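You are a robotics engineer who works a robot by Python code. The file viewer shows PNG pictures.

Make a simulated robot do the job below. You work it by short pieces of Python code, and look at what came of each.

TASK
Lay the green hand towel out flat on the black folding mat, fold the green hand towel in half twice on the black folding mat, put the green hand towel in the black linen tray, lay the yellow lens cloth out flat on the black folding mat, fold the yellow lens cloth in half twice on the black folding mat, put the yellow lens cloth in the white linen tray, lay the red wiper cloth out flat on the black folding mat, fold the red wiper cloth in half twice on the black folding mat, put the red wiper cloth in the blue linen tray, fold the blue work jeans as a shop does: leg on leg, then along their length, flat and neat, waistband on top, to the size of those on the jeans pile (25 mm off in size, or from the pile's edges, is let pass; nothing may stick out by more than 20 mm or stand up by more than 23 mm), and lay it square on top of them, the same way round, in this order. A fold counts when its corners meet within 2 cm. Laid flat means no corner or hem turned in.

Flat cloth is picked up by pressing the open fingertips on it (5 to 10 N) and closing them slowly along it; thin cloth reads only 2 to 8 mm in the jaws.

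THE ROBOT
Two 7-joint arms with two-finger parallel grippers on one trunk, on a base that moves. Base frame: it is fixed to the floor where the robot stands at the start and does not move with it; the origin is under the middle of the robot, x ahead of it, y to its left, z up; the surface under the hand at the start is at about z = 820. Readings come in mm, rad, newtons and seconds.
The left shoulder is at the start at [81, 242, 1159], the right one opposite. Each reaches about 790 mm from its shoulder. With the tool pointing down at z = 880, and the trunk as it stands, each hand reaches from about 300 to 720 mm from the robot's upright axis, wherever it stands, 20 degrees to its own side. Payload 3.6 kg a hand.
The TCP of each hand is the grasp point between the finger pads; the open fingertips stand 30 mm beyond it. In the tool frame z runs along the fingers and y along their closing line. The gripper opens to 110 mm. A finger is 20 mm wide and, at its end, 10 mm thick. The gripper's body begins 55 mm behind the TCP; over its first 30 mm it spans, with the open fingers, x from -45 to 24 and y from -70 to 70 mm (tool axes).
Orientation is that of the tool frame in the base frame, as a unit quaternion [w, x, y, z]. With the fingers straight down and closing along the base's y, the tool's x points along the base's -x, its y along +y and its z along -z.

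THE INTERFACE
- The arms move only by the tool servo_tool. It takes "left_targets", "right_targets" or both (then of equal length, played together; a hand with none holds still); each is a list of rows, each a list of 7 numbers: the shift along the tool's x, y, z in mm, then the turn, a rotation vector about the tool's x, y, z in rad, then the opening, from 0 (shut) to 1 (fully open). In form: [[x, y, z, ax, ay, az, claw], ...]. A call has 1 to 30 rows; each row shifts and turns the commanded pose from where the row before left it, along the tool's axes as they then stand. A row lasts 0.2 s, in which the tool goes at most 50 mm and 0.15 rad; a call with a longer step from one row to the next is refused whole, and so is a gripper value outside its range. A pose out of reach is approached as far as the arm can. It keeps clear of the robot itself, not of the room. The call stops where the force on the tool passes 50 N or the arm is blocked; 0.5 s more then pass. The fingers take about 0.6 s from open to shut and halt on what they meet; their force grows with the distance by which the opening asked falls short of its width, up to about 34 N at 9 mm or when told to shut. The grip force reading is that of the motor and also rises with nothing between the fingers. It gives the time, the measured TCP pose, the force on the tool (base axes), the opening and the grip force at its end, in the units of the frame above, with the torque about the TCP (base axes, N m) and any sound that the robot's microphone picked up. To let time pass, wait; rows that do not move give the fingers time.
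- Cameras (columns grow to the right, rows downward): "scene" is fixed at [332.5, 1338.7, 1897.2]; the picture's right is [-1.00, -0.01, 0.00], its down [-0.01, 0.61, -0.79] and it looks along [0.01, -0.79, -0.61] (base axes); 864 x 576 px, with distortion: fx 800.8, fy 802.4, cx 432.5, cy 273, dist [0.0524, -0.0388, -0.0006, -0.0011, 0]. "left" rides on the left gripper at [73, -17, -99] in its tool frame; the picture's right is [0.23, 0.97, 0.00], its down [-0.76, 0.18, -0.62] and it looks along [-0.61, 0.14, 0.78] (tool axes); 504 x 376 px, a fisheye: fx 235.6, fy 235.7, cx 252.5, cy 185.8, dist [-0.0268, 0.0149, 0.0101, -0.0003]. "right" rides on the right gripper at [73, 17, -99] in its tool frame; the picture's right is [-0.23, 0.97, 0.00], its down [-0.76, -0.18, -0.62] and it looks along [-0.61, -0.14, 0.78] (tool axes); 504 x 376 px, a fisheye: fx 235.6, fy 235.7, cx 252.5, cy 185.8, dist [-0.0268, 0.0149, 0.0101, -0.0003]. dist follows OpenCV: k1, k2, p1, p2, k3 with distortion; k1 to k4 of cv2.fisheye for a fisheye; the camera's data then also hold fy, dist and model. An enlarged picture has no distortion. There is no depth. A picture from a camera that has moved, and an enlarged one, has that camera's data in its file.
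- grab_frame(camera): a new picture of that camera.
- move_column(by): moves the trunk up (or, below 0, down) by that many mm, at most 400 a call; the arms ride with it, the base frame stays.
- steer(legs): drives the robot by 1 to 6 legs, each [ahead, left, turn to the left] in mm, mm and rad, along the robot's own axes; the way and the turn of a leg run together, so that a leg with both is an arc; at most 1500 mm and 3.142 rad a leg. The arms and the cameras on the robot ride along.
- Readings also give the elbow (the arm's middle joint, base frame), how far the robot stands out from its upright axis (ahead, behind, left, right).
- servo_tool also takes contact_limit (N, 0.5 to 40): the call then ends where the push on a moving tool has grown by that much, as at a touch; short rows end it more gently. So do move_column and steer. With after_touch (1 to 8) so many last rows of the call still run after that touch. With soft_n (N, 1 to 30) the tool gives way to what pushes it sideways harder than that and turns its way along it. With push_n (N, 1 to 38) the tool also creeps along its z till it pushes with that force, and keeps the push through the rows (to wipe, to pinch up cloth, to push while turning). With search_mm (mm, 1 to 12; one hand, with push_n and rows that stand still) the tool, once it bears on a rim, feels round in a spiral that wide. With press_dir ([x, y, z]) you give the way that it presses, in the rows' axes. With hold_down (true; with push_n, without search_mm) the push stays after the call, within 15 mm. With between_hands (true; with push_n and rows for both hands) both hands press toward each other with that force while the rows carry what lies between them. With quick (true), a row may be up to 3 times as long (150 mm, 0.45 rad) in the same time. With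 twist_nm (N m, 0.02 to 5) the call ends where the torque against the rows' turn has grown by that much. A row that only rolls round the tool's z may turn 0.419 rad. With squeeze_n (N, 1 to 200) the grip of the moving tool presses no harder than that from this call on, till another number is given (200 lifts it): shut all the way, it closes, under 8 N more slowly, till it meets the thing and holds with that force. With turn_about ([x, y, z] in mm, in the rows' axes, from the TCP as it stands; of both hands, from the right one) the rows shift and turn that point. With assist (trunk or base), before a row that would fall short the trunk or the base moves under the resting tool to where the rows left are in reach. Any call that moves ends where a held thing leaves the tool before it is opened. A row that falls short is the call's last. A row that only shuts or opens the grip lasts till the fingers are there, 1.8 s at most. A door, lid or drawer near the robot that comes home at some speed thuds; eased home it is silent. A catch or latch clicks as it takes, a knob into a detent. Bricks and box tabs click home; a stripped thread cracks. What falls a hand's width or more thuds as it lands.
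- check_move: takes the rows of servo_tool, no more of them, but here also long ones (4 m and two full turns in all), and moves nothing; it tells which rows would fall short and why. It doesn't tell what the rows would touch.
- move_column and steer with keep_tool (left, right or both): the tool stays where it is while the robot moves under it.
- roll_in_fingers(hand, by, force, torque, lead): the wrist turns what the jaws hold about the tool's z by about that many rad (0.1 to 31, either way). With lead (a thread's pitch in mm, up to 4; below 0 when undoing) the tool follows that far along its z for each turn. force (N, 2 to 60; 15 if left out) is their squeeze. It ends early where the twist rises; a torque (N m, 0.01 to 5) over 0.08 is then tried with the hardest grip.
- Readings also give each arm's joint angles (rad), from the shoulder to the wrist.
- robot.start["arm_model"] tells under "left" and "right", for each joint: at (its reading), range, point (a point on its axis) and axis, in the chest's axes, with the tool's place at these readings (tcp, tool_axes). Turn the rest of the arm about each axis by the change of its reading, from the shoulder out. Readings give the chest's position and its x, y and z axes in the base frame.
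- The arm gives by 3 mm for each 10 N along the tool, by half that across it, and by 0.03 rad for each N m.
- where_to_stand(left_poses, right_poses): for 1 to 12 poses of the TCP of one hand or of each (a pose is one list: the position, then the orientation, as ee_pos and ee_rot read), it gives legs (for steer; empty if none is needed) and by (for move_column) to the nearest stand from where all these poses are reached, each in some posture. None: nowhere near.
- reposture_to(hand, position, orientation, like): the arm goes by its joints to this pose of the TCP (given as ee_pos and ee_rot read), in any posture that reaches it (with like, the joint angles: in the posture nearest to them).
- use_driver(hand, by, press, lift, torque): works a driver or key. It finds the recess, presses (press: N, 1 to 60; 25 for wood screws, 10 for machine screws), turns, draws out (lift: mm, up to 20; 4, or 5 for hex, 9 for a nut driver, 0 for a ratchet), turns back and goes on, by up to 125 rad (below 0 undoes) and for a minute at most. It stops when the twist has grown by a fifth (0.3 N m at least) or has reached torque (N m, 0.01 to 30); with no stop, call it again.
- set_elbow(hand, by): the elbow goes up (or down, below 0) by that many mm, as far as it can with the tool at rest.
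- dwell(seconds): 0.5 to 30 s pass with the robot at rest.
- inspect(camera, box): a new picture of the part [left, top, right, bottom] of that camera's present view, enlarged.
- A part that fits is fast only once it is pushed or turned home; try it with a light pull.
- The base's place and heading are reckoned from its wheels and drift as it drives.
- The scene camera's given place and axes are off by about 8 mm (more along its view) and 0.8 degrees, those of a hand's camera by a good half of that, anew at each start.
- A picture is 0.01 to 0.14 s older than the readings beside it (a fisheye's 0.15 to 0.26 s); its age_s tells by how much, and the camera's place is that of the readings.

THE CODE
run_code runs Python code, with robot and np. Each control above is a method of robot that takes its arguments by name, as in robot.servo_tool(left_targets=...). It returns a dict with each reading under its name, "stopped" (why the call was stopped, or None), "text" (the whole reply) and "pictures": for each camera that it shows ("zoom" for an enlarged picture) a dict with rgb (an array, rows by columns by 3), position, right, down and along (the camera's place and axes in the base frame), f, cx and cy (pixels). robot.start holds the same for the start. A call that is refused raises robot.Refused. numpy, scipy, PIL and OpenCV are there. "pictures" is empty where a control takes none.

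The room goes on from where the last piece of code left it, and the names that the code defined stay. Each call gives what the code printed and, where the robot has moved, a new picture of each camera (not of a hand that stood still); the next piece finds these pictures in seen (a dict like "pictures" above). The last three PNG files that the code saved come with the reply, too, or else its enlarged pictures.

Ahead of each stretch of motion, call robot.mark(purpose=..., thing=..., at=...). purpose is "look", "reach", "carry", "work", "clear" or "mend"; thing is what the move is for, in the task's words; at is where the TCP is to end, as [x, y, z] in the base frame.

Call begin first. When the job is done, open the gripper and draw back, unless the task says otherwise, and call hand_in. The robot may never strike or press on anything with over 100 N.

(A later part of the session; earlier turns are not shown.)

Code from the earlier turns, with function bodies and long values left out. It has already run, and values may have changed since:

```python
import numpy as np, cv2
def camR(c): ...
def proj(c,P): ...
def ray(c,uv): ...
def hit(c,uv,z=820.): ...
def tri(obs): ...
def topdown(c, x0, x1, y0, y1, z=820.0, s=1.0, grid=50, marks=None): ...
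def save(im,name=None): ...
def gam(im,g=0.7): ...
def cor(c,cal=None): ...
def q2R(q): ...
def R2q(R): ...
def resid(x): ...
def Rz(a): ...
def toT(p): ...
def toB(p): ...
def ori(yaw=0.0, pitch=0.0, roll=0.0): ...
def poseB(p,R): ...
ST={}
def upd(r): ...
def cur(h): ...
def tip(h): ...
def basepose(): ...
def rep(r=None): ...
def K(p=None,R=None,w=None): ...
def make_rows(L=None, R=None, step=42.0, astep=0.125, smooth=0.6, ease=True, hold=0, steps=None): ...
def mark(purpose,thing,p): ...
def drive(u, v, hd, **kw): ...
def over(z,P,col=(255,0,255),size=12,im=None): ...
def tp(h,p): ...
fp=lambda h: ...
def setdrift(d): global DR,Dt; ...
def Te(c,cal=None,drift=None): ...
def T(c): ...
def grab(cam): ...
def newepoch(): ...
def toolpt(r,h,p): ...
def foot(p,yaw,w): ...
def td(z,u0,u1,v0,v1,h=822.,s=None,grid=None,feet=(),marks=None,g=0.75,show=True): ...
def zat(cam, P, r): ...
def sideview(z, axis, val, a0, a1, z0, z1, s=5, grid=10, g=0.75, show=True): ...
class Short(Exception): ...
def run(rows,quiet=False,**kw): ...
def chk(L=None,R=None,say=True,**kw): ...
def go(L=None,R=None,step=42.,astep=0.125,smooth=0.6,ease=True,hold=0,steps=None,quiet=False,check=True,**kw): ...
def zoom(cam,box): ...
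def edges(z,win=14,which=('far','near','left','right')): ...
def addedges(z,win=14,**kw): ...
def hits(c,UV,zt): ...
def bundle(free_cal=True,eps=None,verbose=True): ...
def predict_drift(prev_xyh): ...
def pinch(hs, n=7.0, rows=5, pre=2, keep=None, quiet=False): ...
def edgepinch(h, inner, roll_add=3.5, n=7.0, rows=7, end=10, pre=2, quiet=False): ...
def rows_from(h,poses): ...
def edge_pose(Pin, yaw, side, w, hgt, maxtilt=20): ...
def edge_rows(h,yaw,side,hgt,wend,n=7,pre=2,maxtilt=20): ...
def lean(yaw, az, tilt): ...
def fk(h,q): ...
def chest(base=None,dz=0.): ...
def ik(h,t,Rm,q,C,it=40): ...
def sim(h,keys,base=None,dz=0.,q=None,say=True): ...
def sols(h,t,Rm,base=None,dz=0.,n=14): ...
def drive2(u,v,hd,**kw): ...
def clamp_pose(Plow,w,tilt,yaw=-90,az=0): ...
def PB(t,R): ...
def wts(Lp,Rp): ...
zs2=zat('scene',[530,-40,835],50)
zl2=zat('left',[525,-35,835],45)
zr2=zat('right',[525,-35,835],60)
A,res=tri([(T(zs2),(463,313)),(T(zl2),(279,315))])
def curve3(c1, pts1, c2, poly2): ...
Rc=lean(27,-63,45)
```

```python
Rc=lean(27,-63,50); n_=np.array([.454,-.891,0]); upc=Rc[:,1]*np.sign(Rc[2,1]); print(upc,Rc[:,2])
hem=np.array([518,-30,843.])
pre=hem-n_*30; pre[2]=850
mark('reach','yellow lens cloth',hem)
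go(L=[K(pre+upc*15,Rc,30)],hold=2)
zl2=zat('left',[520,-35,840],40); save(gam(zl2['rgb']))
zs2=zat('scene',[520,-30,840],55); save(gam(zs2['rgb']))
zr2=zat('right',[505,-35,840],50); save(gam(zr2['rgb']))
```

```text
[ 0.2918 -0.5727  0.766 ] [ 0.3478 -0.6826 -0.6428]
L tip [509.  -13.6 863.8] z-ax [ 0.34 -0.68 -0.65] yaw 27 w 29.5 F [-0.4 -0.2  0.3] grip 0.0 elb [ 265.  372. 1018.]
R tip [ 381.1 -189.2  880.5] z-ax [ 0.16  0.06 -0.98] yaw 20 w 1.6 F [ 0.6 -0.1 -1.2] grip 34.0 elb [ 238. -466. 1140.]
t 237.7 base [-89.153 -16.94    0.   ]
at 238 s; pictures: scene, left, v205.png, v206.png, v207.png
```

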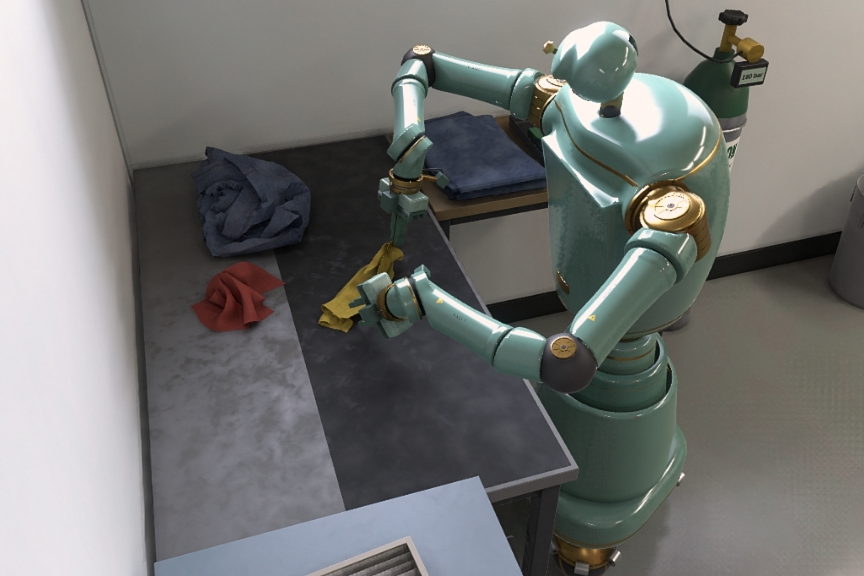

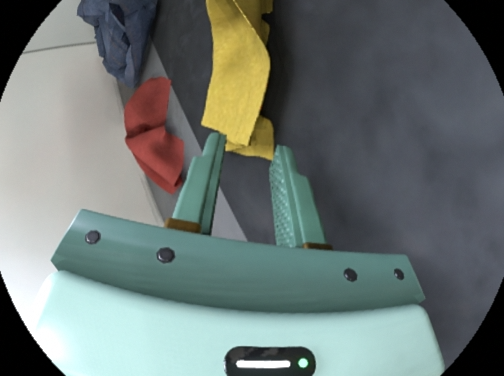

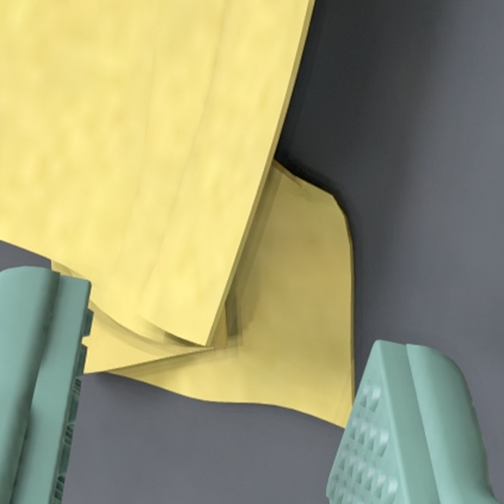

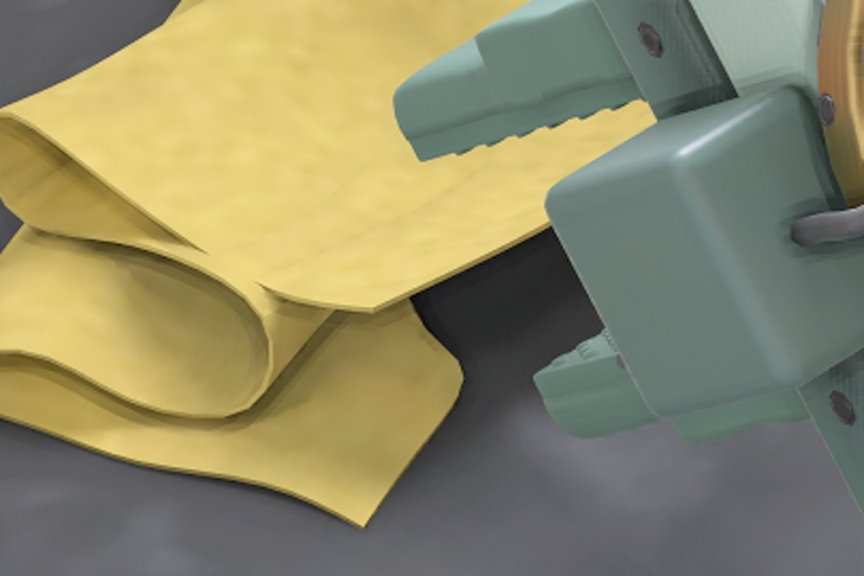

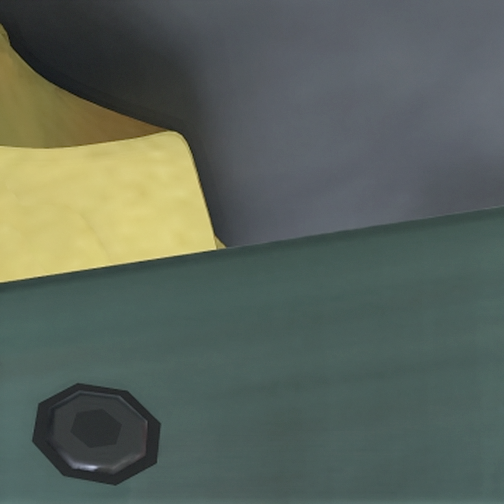

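```python
print('A',tri([(T(zs2),(372,308)),(T(zl2),(210,344))]))
print('Y2',tri([(T(zs2),(364,525)),(T(zl2),(349,430))]))
print('bump',tri([(T(zs2),(462,372)),(T(zl2),(336,197))]))
H=curve3(T(zr2),[(186,142),(196,175),(206,210),(215,243)],T(zl2),[(210,344),(245,245),(277,155),(297,75),(314,0),(330,-80),(335,-160)])
p,R=cur('left')
for sx in (-10,10):
    q=tip('left')+R[:,0]*sx-upc*14.75; print(q.round(1),proj(T(zs2),q).round(0),proj(T(zl2),q).round(0))
for zz in (838,842,846): print(zz,hit(T(zl2),(210,344),zz).round(1),hit(T(zl2),(245,245),zz).round(1),hit(T(zl2),(277,155),zz).round(1))
```

```text
A (array([529.7357, -25.6337, 842.3015]), [0.5917995102216631, 0.5917995102217187])
Y2 (array([536.113 , -10.1278, 819.9109]), [1.0492892923268775, 1.0492892923269983])
bump (array([516.8588, -36.9617, 818.9244]), [1.3976665825611276, 1.3976665825613055])
(186, 142) [478.8 -59.5 834.5] 0.79
(196, 175) [486.5 -53.7 834.8] 0.02
(206, 210) [495.9 -47.4 835.5] 0.02
(215, 243) [505.  -41.4 836.4] 0.02
[513.6  -0.6 852.5] [533. 343.] [312. 464.]
[495.7  -9.6 852.6] [651. 271.] [361. 314.]
838 [535.1 -28.4 838. ] [519.7 -34.1 838. ] [507.3 -38.7 838. ]
842 [530.7 -26.4 842. ] [515.9 -31.9 842. ] [503.8 -36.3 842. ]
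846 [526.3 -24.3 846. ] [512.  -29.6 846. ] [500.4 -33.9 846. ]
at 238 s; pictures: none, as the robot has not moved
```

```python
save(cv2.resize(over(zs2,[tip('left')+R[:,0]*sx+upc*sy for sx in(-10,10) for sy in (-14.75,14.75,-24.75,24.75)]) if False else gam(zs2['rgb']),None,fx=1,fy=1)) if False else None
for sx in (-10,10):
  for sy in (-14.75,14.75):
    q=tip('left')+R[:,0]*sx+upc*sy; print(sx,sy,q.round(1),proj(T(zs2),q).round(0),proj(T(zl2),q).round(0))
for off in (0,20,34):
    print(off,'A',tri([(T(zs2),(372,308-off)),(T(zl2),(210,344))]),'Y2',tri([(T(zs2),(364,525-off)),(T(zl2),(349,430))]))
print(hit(T(zs2),(364,525),822),hit(T(zl2),(349,430),822),hit(T(zs2),(462,372),822),hit(T(zl2),(336,197),822))
print(ST['robot x, y, heading'],ST['chest position'],ST['chest axes'])
```

```text
-10 -14.75 [513.6  -0.6 852.5] [533. 343.] [312. 464.]
-10 14.75 [522.2 -17.5 875.1] [427. 140.] [ 63. 417.]
10 -14.75 [495.7  -9.6 852.6] [651. 271.] [361. 314.]
10 14.75 [504.3 -26.5 875.2] [546.  69.] [ 90. 259.]
0 A (array([529.7357, -25.6337, 842.3015]), [0.5917995102216631, 0.5917995102217187]) Y2 (array([536.113 , -10.1278, 819.9109]), [1.0492892923268775, 1.0492892923269983])
20 A (array([529.0009, -25.8717, 844.0634]), [0.5354973405151623, 0.535497340515079]) Y2 (array([535.2925, -10.3851, 821.8677]), [0.017921423130587942, 0.017921423130738606])
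34 A (array([528.4862, -26.0355, 845.2986]), [1.3239756427014955, 1.3239756427015554]) Y2 (array([534.7181, -10.5631, 823.2386]), [0.7033930919742585, 0.7033930919740206])
[536.1819  -6.4722 822.    ] [535.1834 -10.3585 822.    ] [517.1569 -31.632  822.    ] [515.6172 -36.7706 822.    ]
[-77.5, -45.4, 0.336] [-7.7, -22.5, 1120.6] [[0.9227, 0.3207, -0.2138], [-0.3283, 0.9446, -0.0001], [0.202, 0.0702, 0.9769]]
at 238 s; pictures: none, as the robot has not moved
```

```python
hem=np.array([517.5,-30.5,843.])
def pl(d,z): q=hem+n_*d; q[2]=z; return q
mark('reach','yellow lens cloth',pl(12,846))
go(L=[K(pl(-8,834)+upc*15),K(pl(11,833.5)+upc*15)],steps=[20,10],smooth=0.3,hold=1,quiet=True)
zl2=zat('left',[520,-35,840],40); save(gam(zl2['rgb']))
zs2=zat('scene',[520,-30,840],55); save(gam(zs2['rgb']))
rep()
```

```text
L tip [527.  -48.8 844.1] z-ax [ 0.34 -0.68 -0.65] yaw 27 w 29.5 F [-0.4 -0.1 -0.1] grip 0.0 elb [ 277.  333. 1005.]
R tip [ 381.1 -189.3  880.4] z-ax [ 0.16  0.06 -0.98] yaw 20 w 1.6 F [-0.1 -1.  -0.7] grip 34.4 elb [ 237. -468. 1137.]
t 239.1 base [-89.153 -16.94    0.   ]
at 239 s; pictures: scene, left, v208.png, v209.png
```

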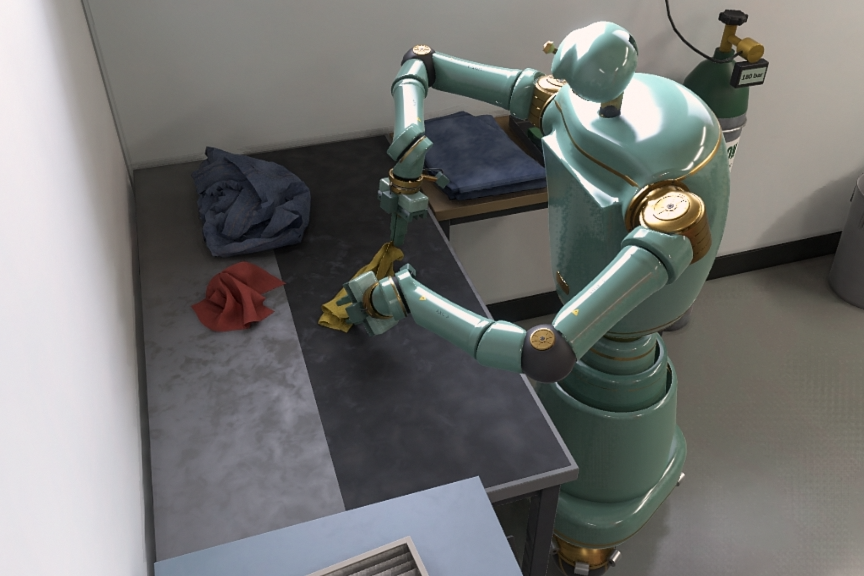

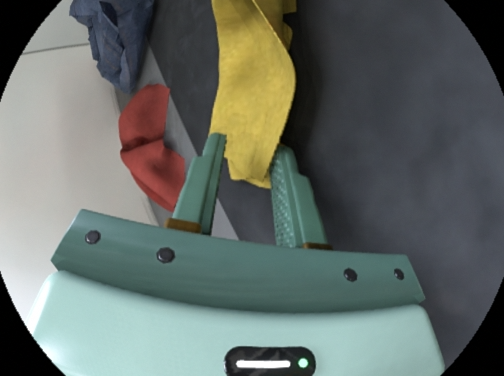

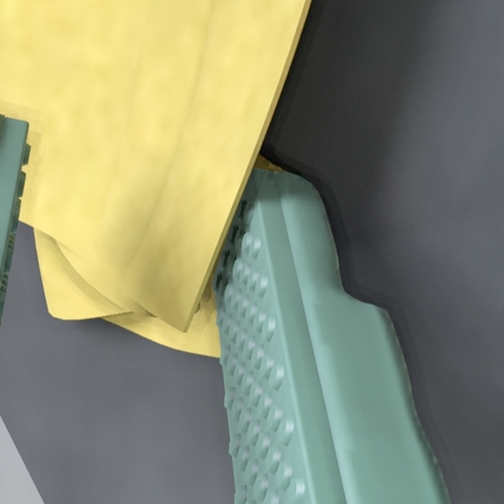

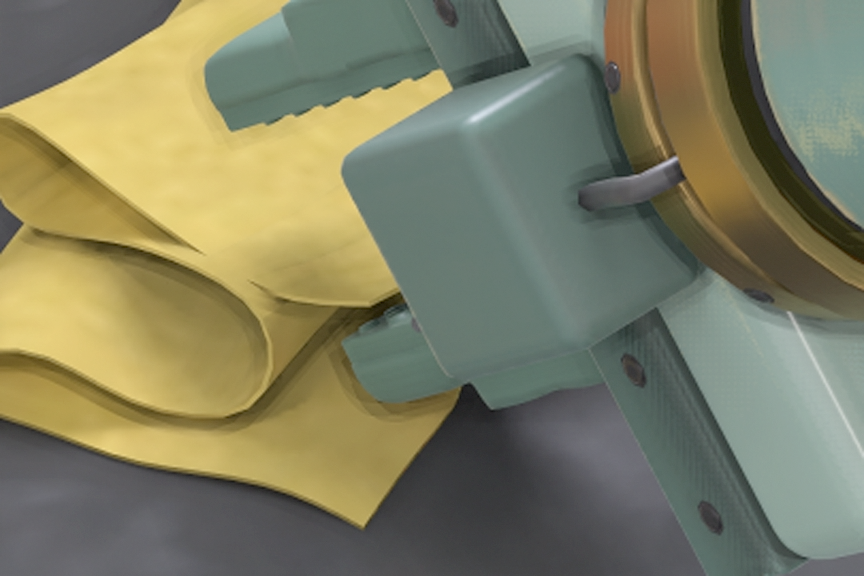

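```python
mark('work','yellow lens cloth',pl(15,845))
go(L=[K(pl(14,835)+upc*15),K(pl(15,840)+upc*7,None,14),K(pl(15,844)+upc*1,None,0)],steps=[4,4,4],smooth=0.2,ease=False,hold=2)
zl2=zat('left',tip('left'),40); save(gam(zl2['rgb']))
zs2=zat('scene',[520,-30,840],55); save(gam(zs2['rgb']))
```

```text
L tip [525.2 -44.9 843.1] z-ax [ 0.34 -0.68 -0.65] yaw 27 w 1.6 F [-0.4 -0.2  0.5] grip 34.0 elb [ 274.  341. 1010.]
R tip [ 381.1 -189.4  880.3] z-ax [ 0.16  0.06 -0.98] yaw 20 w 1.6 F [-0.1  0.6  0. ] grip 34.5 elb [ 237. -466. 1138.]
t 240.4 base [-89.153 -16.94    0.   ]
at 240 s; pictures: scene, left, v210.png, v211.png
```

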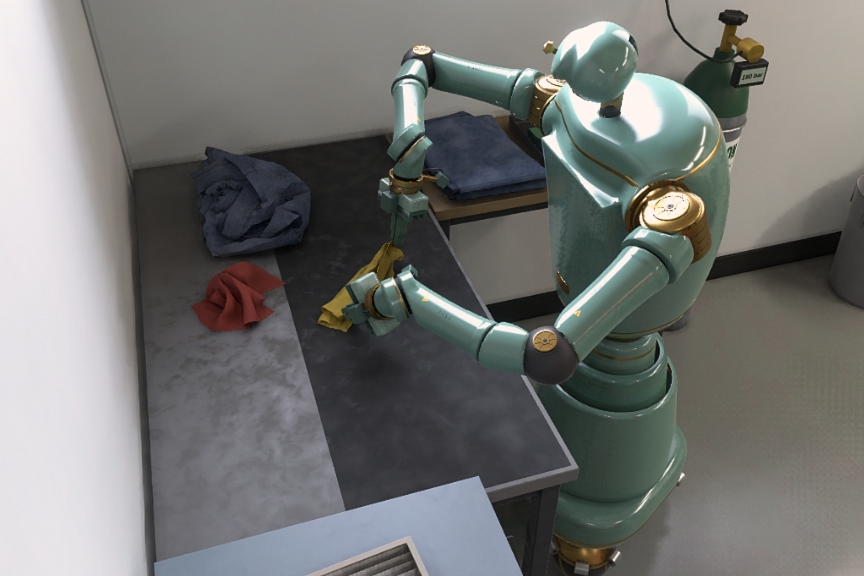

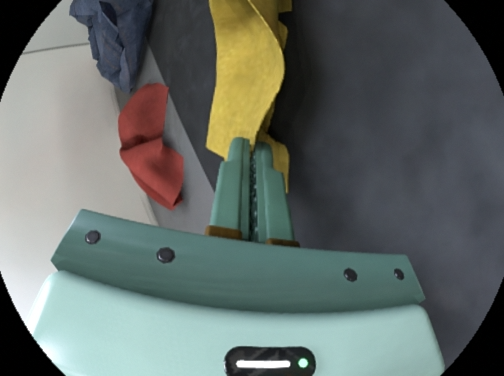

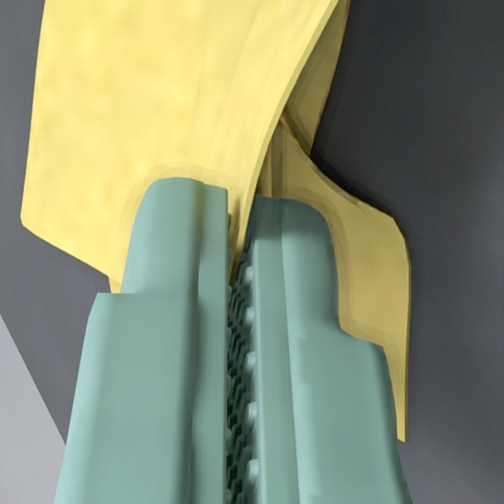

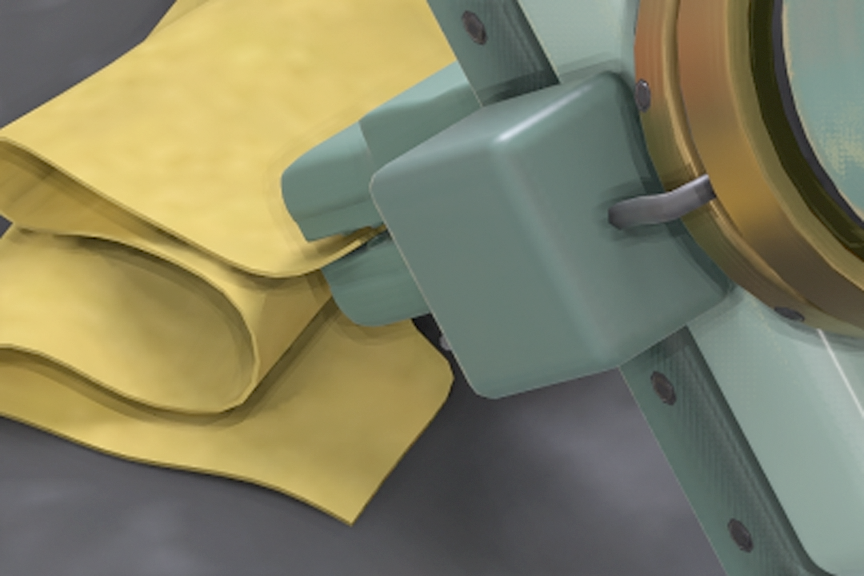

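```python
Lk=[K([520,-90,950],lean(20,-63,42)),K([505,-165,1090],lean(8,-62,38))]
Rk=[K([340,-190,960],ori(12,6)),K([295,-185,1090],ori(5,0))]
Lk2=[K([505,-150,1055]),K([505,-60,900],lean(0,-70,32)),K([503,-5,834],lean(0,-75,30))]
Rk2=[K([285,-150,1055],ori(0,0,0)),K([283,-60,900],ori(0,0,-10)),K([280,-5,834],ori(0,0,-18))]
chk(L=Lk+Lk2,R=Rk+Rk2)
mark('carry','yellow lens cloth',[505,-165,1090])
go(L=Lk,R=Rk,step=38,hold=4)
zs=zat('scene',[400,-170,960],190); save(gam(zs['rgb']))
```

```text
16 rows; every row is in reach
L tip [ 503.6 -164.5 1092.4] z-ax [ 0.29 -0.55 -0.78] yaw 3 w 1.6 F [ 0.4 -0.9  0.5] grip 33.9 elb [ 310.  201. 1181.]
R tip [ 295.4 -186.  1091.3] z-ax [-0.  0. -1.] yaw 5 w 1.6 F [-0.2  0.3 -0.8] grip 33.5 elb [ 209. -454. 1251.]
t 243.1 base [-89.153 -16.94    0.   ]
at 244 s; pictures: scene, right, left, v212.png
```

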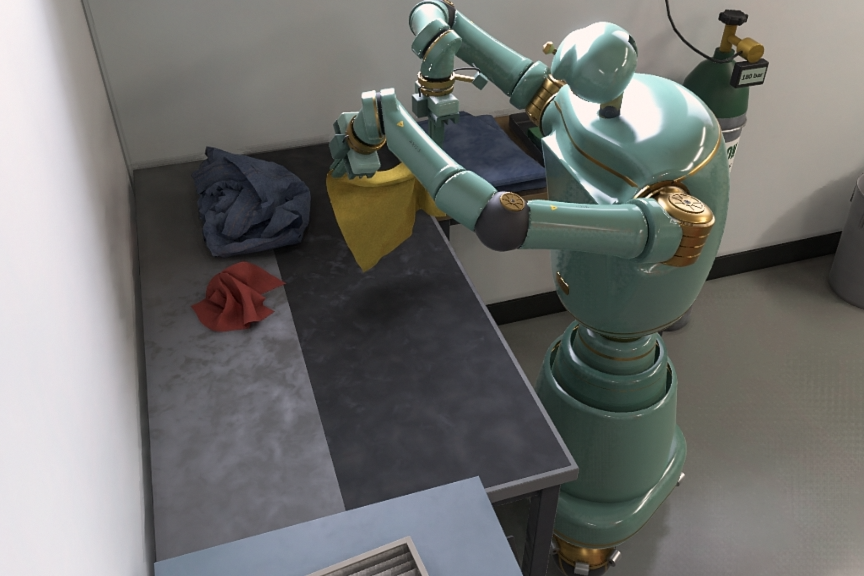

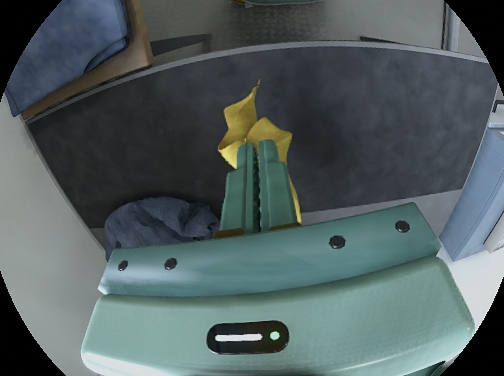

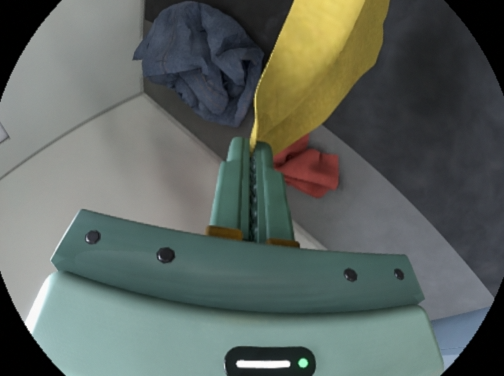

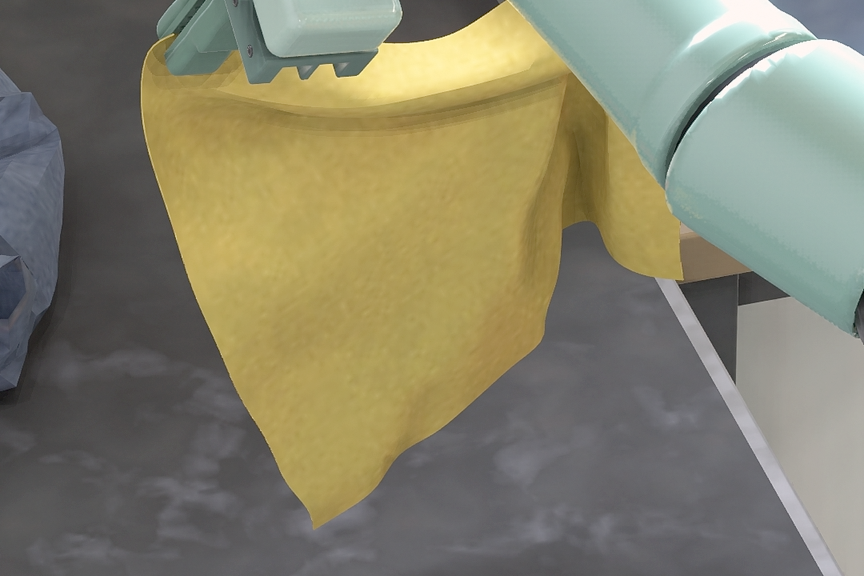

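```python
zs=zat('scene',[380,-170,970],230); sideview(zs,'v',-175,200,560,800,1130,s=2.5,grid=20)
zr=zoom('right',[180,60,330,210]); save(gam(zr['rgb']))
zl=zoom('left',[220,0,420,200]); save(gam(zl['rgb']))
```

```text
at 244 s; pictures: v213.png, v214.png, v215.png
```

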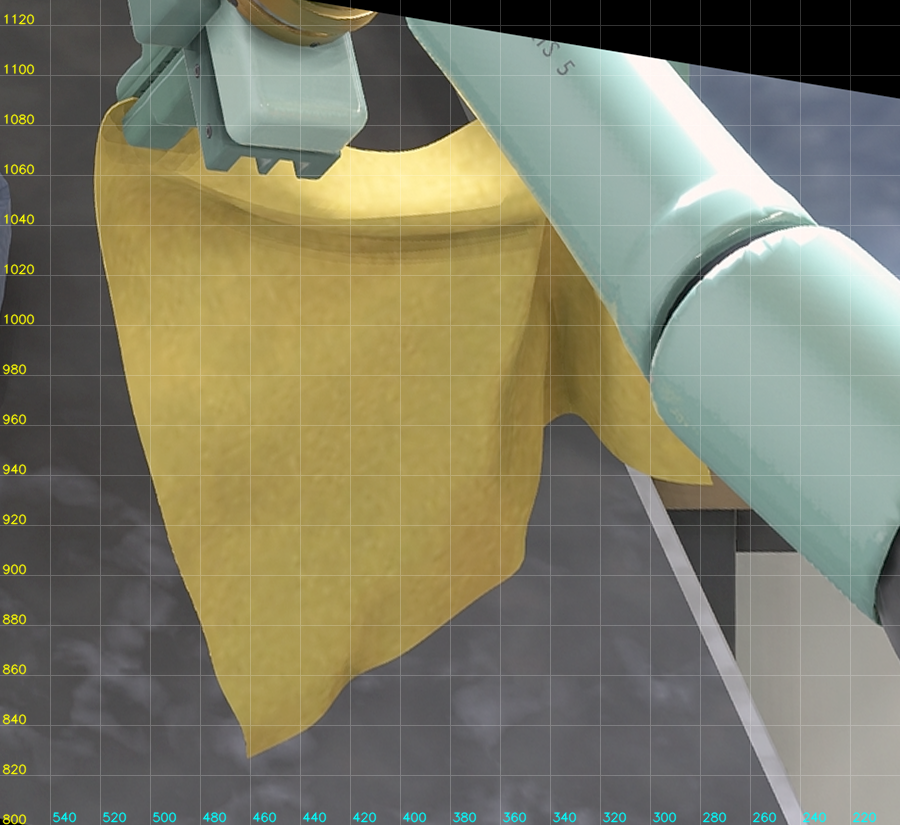

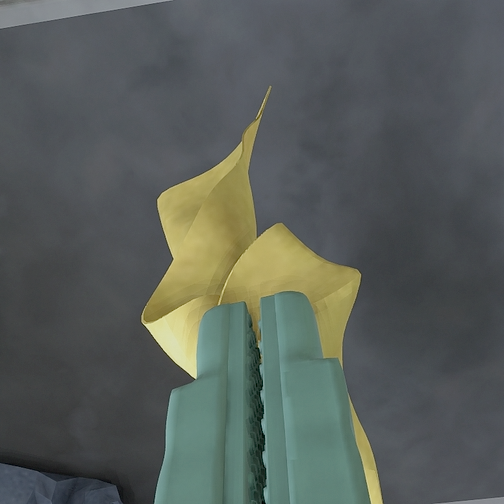

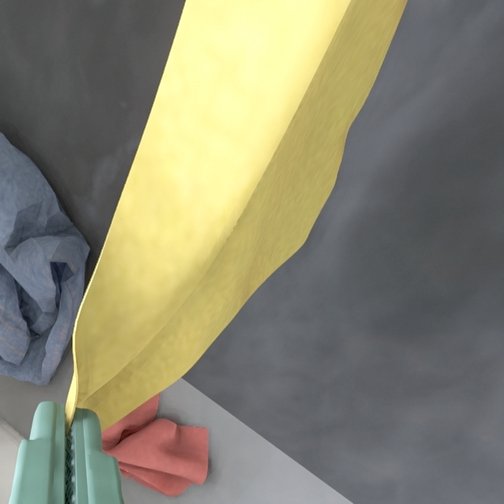

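```python
zr=zoom('right',[210,105,305,185]); save(gam(zr['rgb']))
zs=zat('scene',[320,-180,1020],95); save(gam(zs['rgb']))
g=grab('scene'); print(proj(T(g),tip('right')), proj(T(grab('left')),tip('right')))
print(tri([(T(zoom('right',[180,60,330,210])),(270,88)),(T(g),(440,215))]))
```

```text
[435.7608 150.0192] [23576.9     -302.2501]
(array([ 280.1775, -181.136 ,  933.6617]), [5.636343586475384, 5.63634358647557])
at 244 s; pictures: v216.png, v217.png
```

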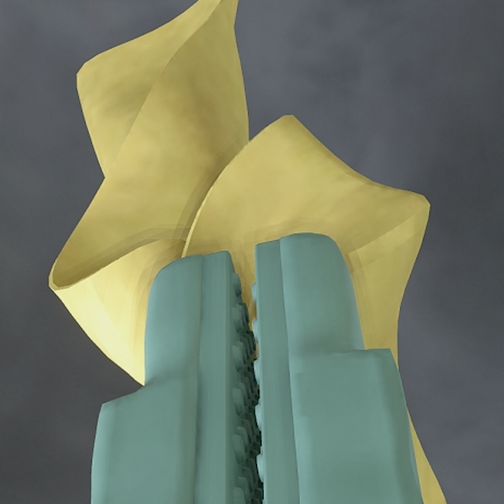

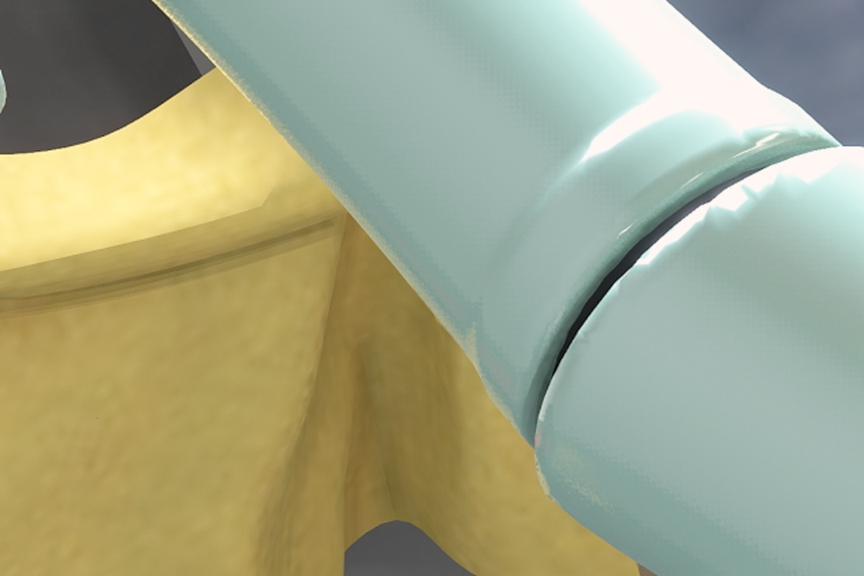

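```python
Lk2=[K([508,-195,1075],lean(5,-62,40)),K([507,-170,1045]),K([505,-50,935],lean(0,-70,32)),K([503,25,860]),K([503,62,835],lean(0,-75,30))]
Rk2=[K([289,-200,1075],ori(2,0,0)),K([287,-170,1045]),K([284,-50,935],ori(0,0,-8)),K([282,25,860]),K([282,62,835],ori(0,0,-15))]
chk(L=Lk2,R=Rk2)
mark('carry','yellow lens cloth',[503,62,835])
go(L=Lk2,R=Rk2,step=26,hold=2)
zs=zat('scene',[390,-60,830],170); save(gam(zs['rgb'])); td(zs,240,560,-230,110,h=823)
zr=zoom('right',[100,40,330,220]); save(gam(zr['rgb']))
```

```text
11 rows; every row is in reach
L tip [503.1  64.5 836.2] z-ax [ 0.13 -0.48 -0.87] yaw -2 w 1.6 F [-0.7 -0.3  0.2] grip 33.8 elb [ 273.  374. 1040.]
R tip [283.3  62.6 832.8] z-ax [-0.   -0.26 -0.97] yaw -0 w 1.6 F [ 0.1 -0.6  0.6] grip 33.9 elb [ 300. -158. 1129.]
t 248.6 base [-89.153 -16.94    0.   ]
at 249 s; pictures: scene, right, left, v218.png, v219.png, v220.png
```

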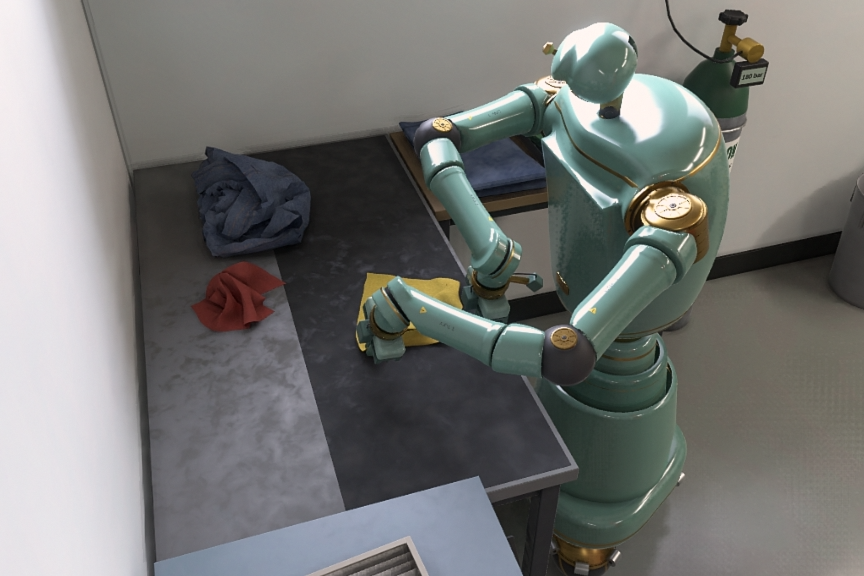

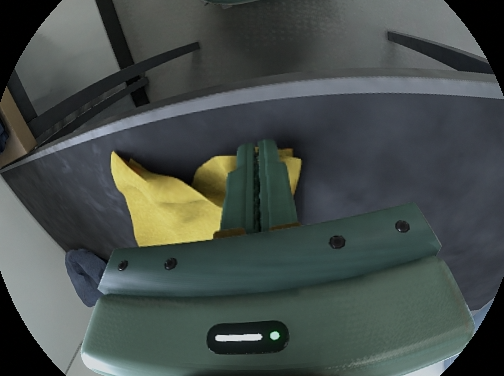

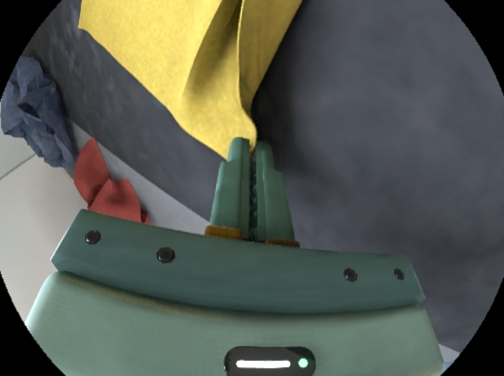

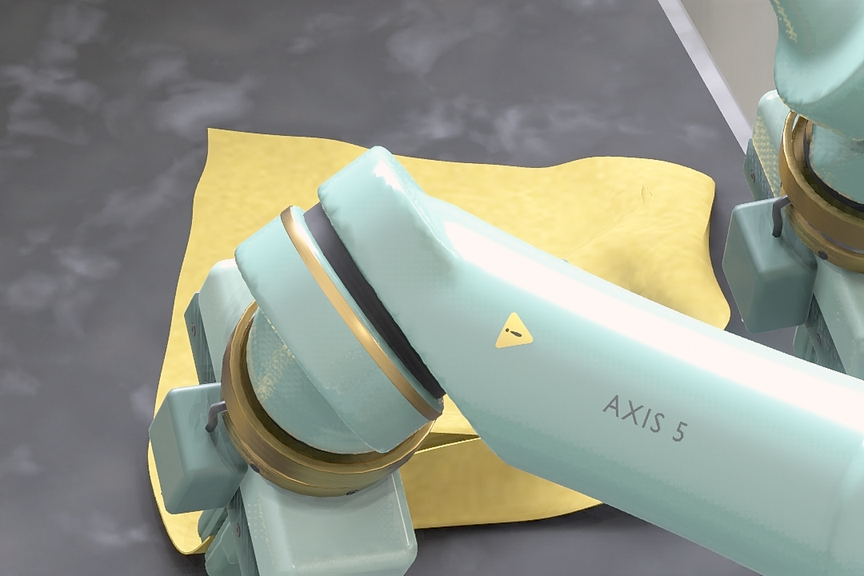

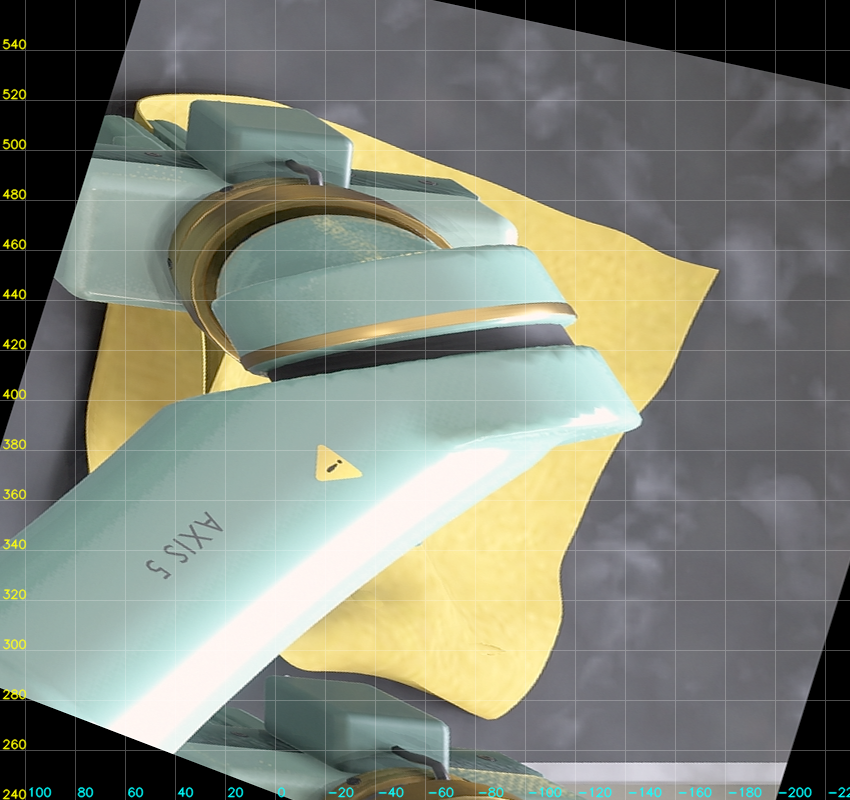

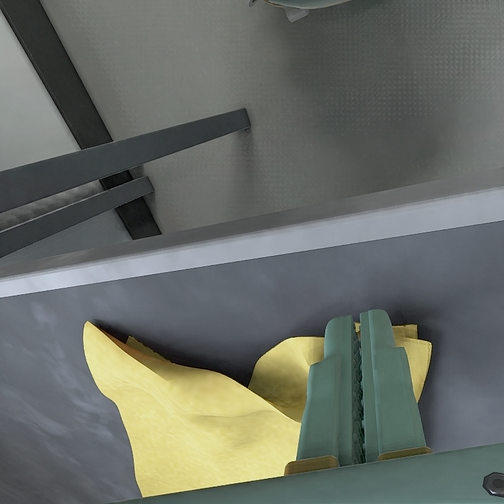

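```python
mark('clear','yellow lens cloth',[450,150,930])
go(L=[K([504,66,830],None,4),K([505,88,829],None,26),K([495,120,870],lean(-25,-75,18)),K([450,150,930],ori(-95,5),30)],steps=[8,10,35,40],smooth=0.35,hold=2)
zs=zat('scene',[390,-40,830],170); td(zs,240,560,-210,130,h=823)
zl=zat('left',[330,20,830],110); save(gam(zl['rgb']))
zs2=zat('scene',[330,30,830],80); save(gam(zs2['rgb']))
```

```text
L tip [451.9 150.5 928.3] z-ax [-0.01 -0.09 -1.  ] yaw -95 w 29.1 F [0.5 0.2 0.4] grip 0.1 elb [ 269.  394. 1107.]
R tip [283.3  62.6 832.8] z-ax [-0.   -0.26 -0.97] yaw -0 w 1.6 F [ 0.3 -0.7 -0.4] grip 34.0 elb [ 298. -159. 1129.]
t 252.9 base [-89.153 -16.94    0.   ]
at 253 s; pictures: scene, left, v221.png, v222.png, v223.png
```

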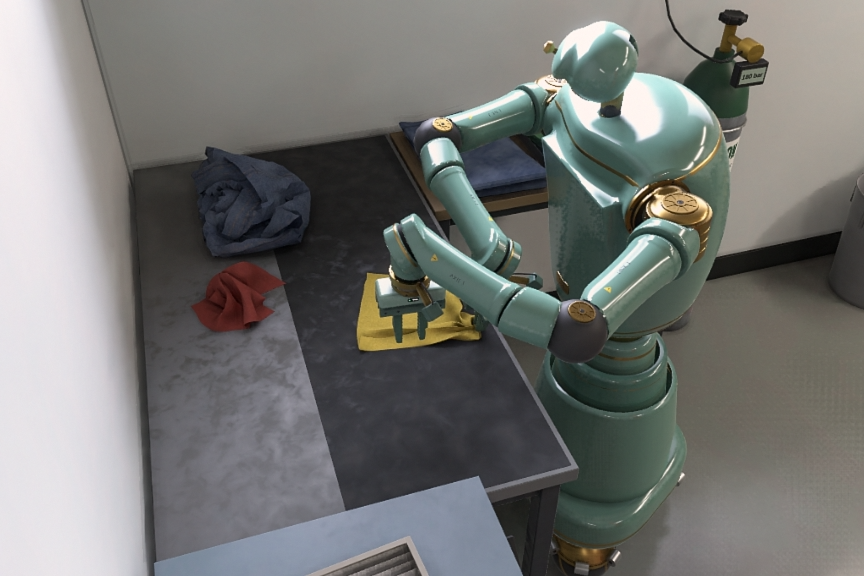

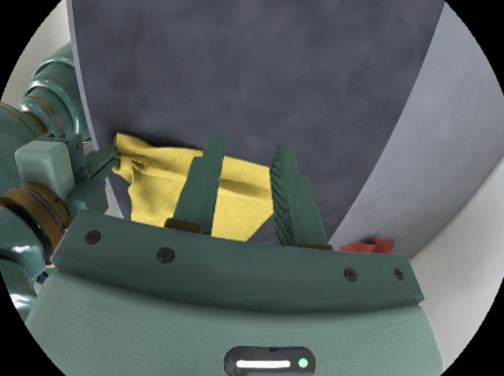

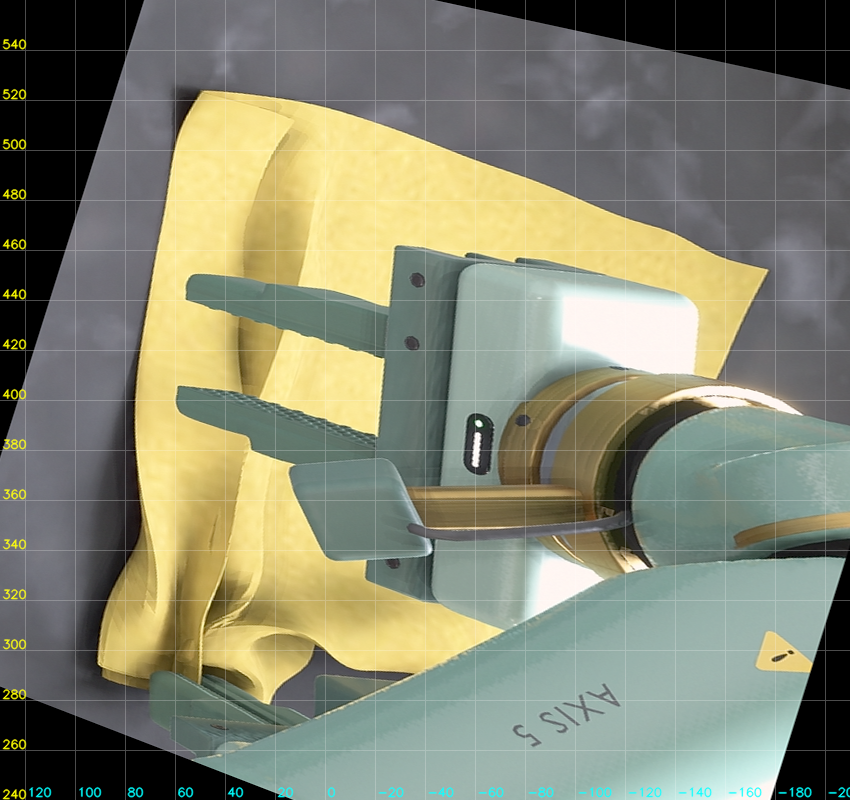

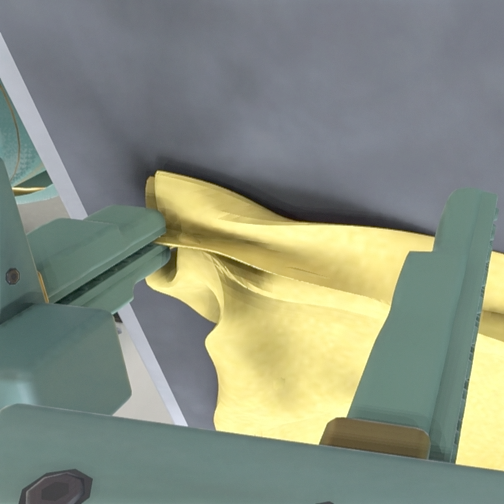

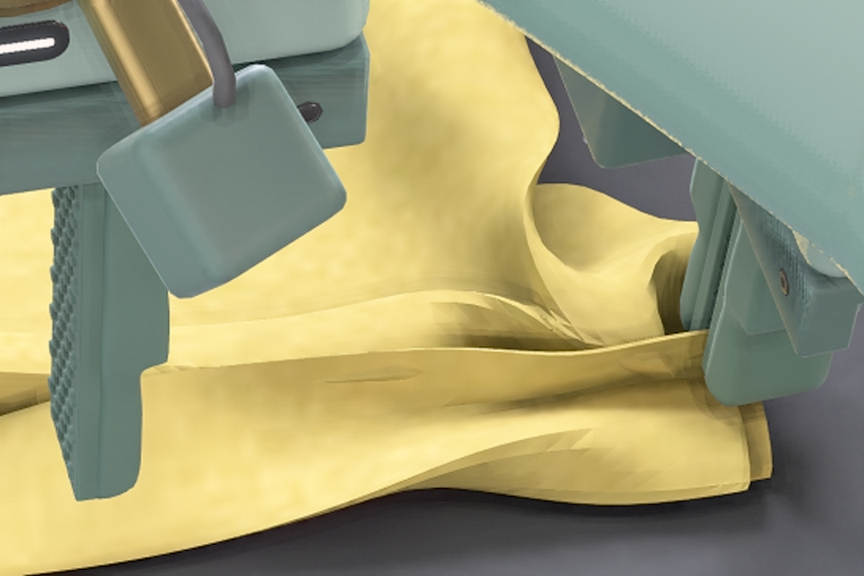

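```python
mark('mend','yellow lens cloth',[380,-130,1120])
go(R=[K([300,20,930],ori(0,0,-5)),K([380,-130,1125],ori(0,0,15))],step=36,hold=4)
zs=zat('scene',[380,-130,980],190); save(gam(zs['rgb']))
zl=zat('left',[380,-130,930],150); save(gam(zl['rgb']))
zr=zoom('right',[170,50,350,230]); save(gam(zr['rgb']))
```

```text
L tip [451.9 150.3 928.2] z-ax [-0.01 -0.09 -1.  ] yaw -95 w 29.1 F [ 0.7 -0.9  0.1] grip 0.1 elb [ 269.  391. 1106.]
R tip [ 378.1 -128.5 1125.8] z-ax [ 0.    0.25 -0.97] yaw -0 w 1.6 F [ 0.3 -1.2 -0.5] grip 34.0 elb [ 244. -424. 1240.]
t 256.2 base [-89.153 -16.94    0.   ]
at 259 s; pictures: scene, right, v224.png, v225.png, v226.png
```

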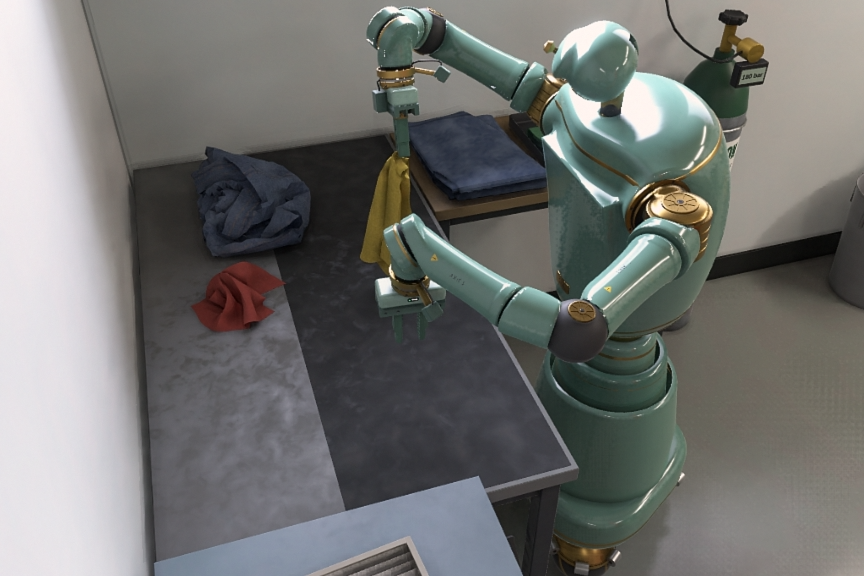

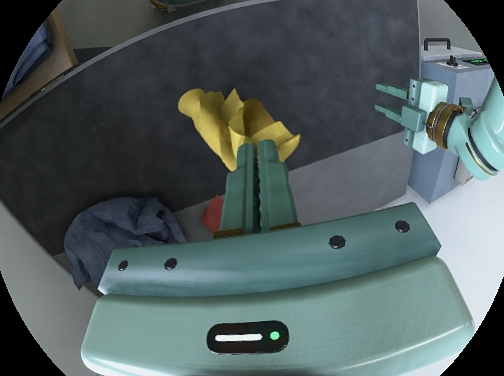

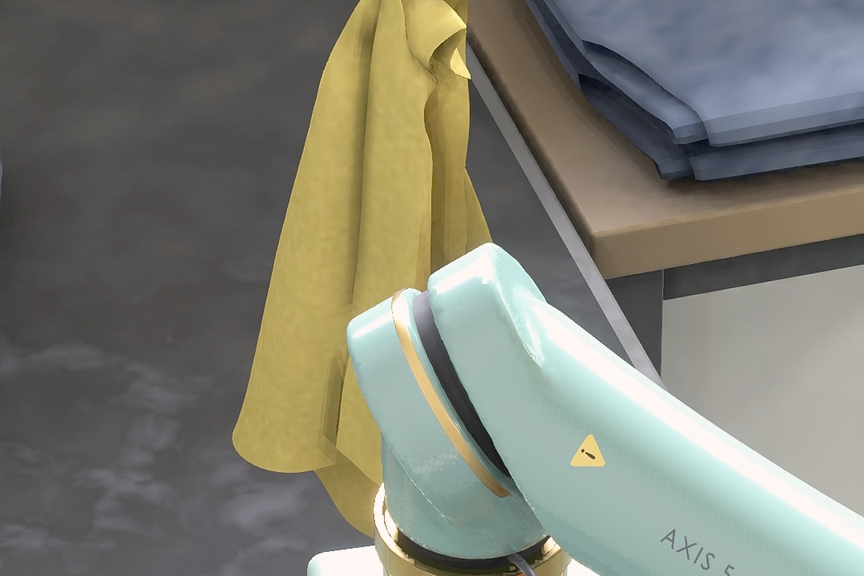

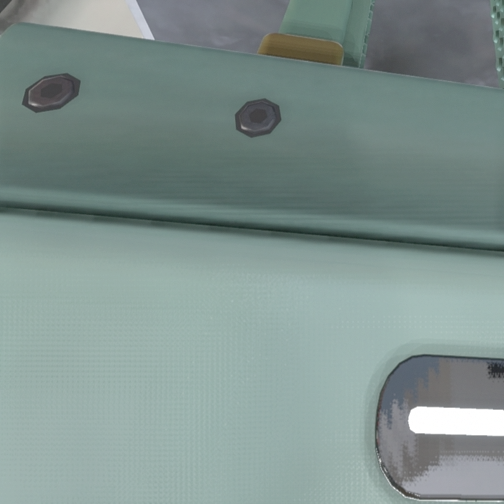

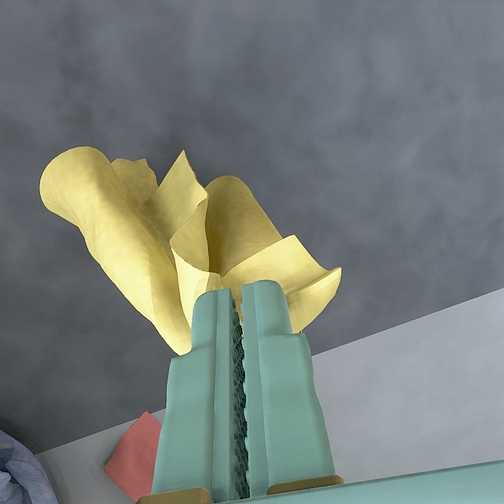

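```python
mark('reach','yellow lens cloth',[400,-130,965])
go(L=[K([410,-20,975],lean(-90,-90,70),36)],R=[K([400,-200,1125],ori(-90,0,0))],hold=8)
zs=zat('scene',[400,-190,990],150); save(gam(zs['rgb']))
zl=zat('left',[400,-180,970],110); save(gam(zl['rgb']))
zr=zoom('right',[170,50,350,230]); save(gam(zr['rgb']))
```

```text
L tip [407.1 -20.9 974.8] z-ax [-0.   -0.94 -0.34] yaw -90 w 35.7 F [-0.4 -0.9  0.5] grip 0.1 elb [223. 387. 961.]
R tip [ 400.8 -200.1 1126.3] z-ax [ 0.  0. -1.] yaw -90 w 1.6 F [0.6 0.9 0.2] grip 33.5 elb [ 233. -420. 1256.]
t 264.3 base [-89.153 -16.94    0.   ]
at 264 s; pictures: scene, right, left, v227.png, v228.png, v229.png
```

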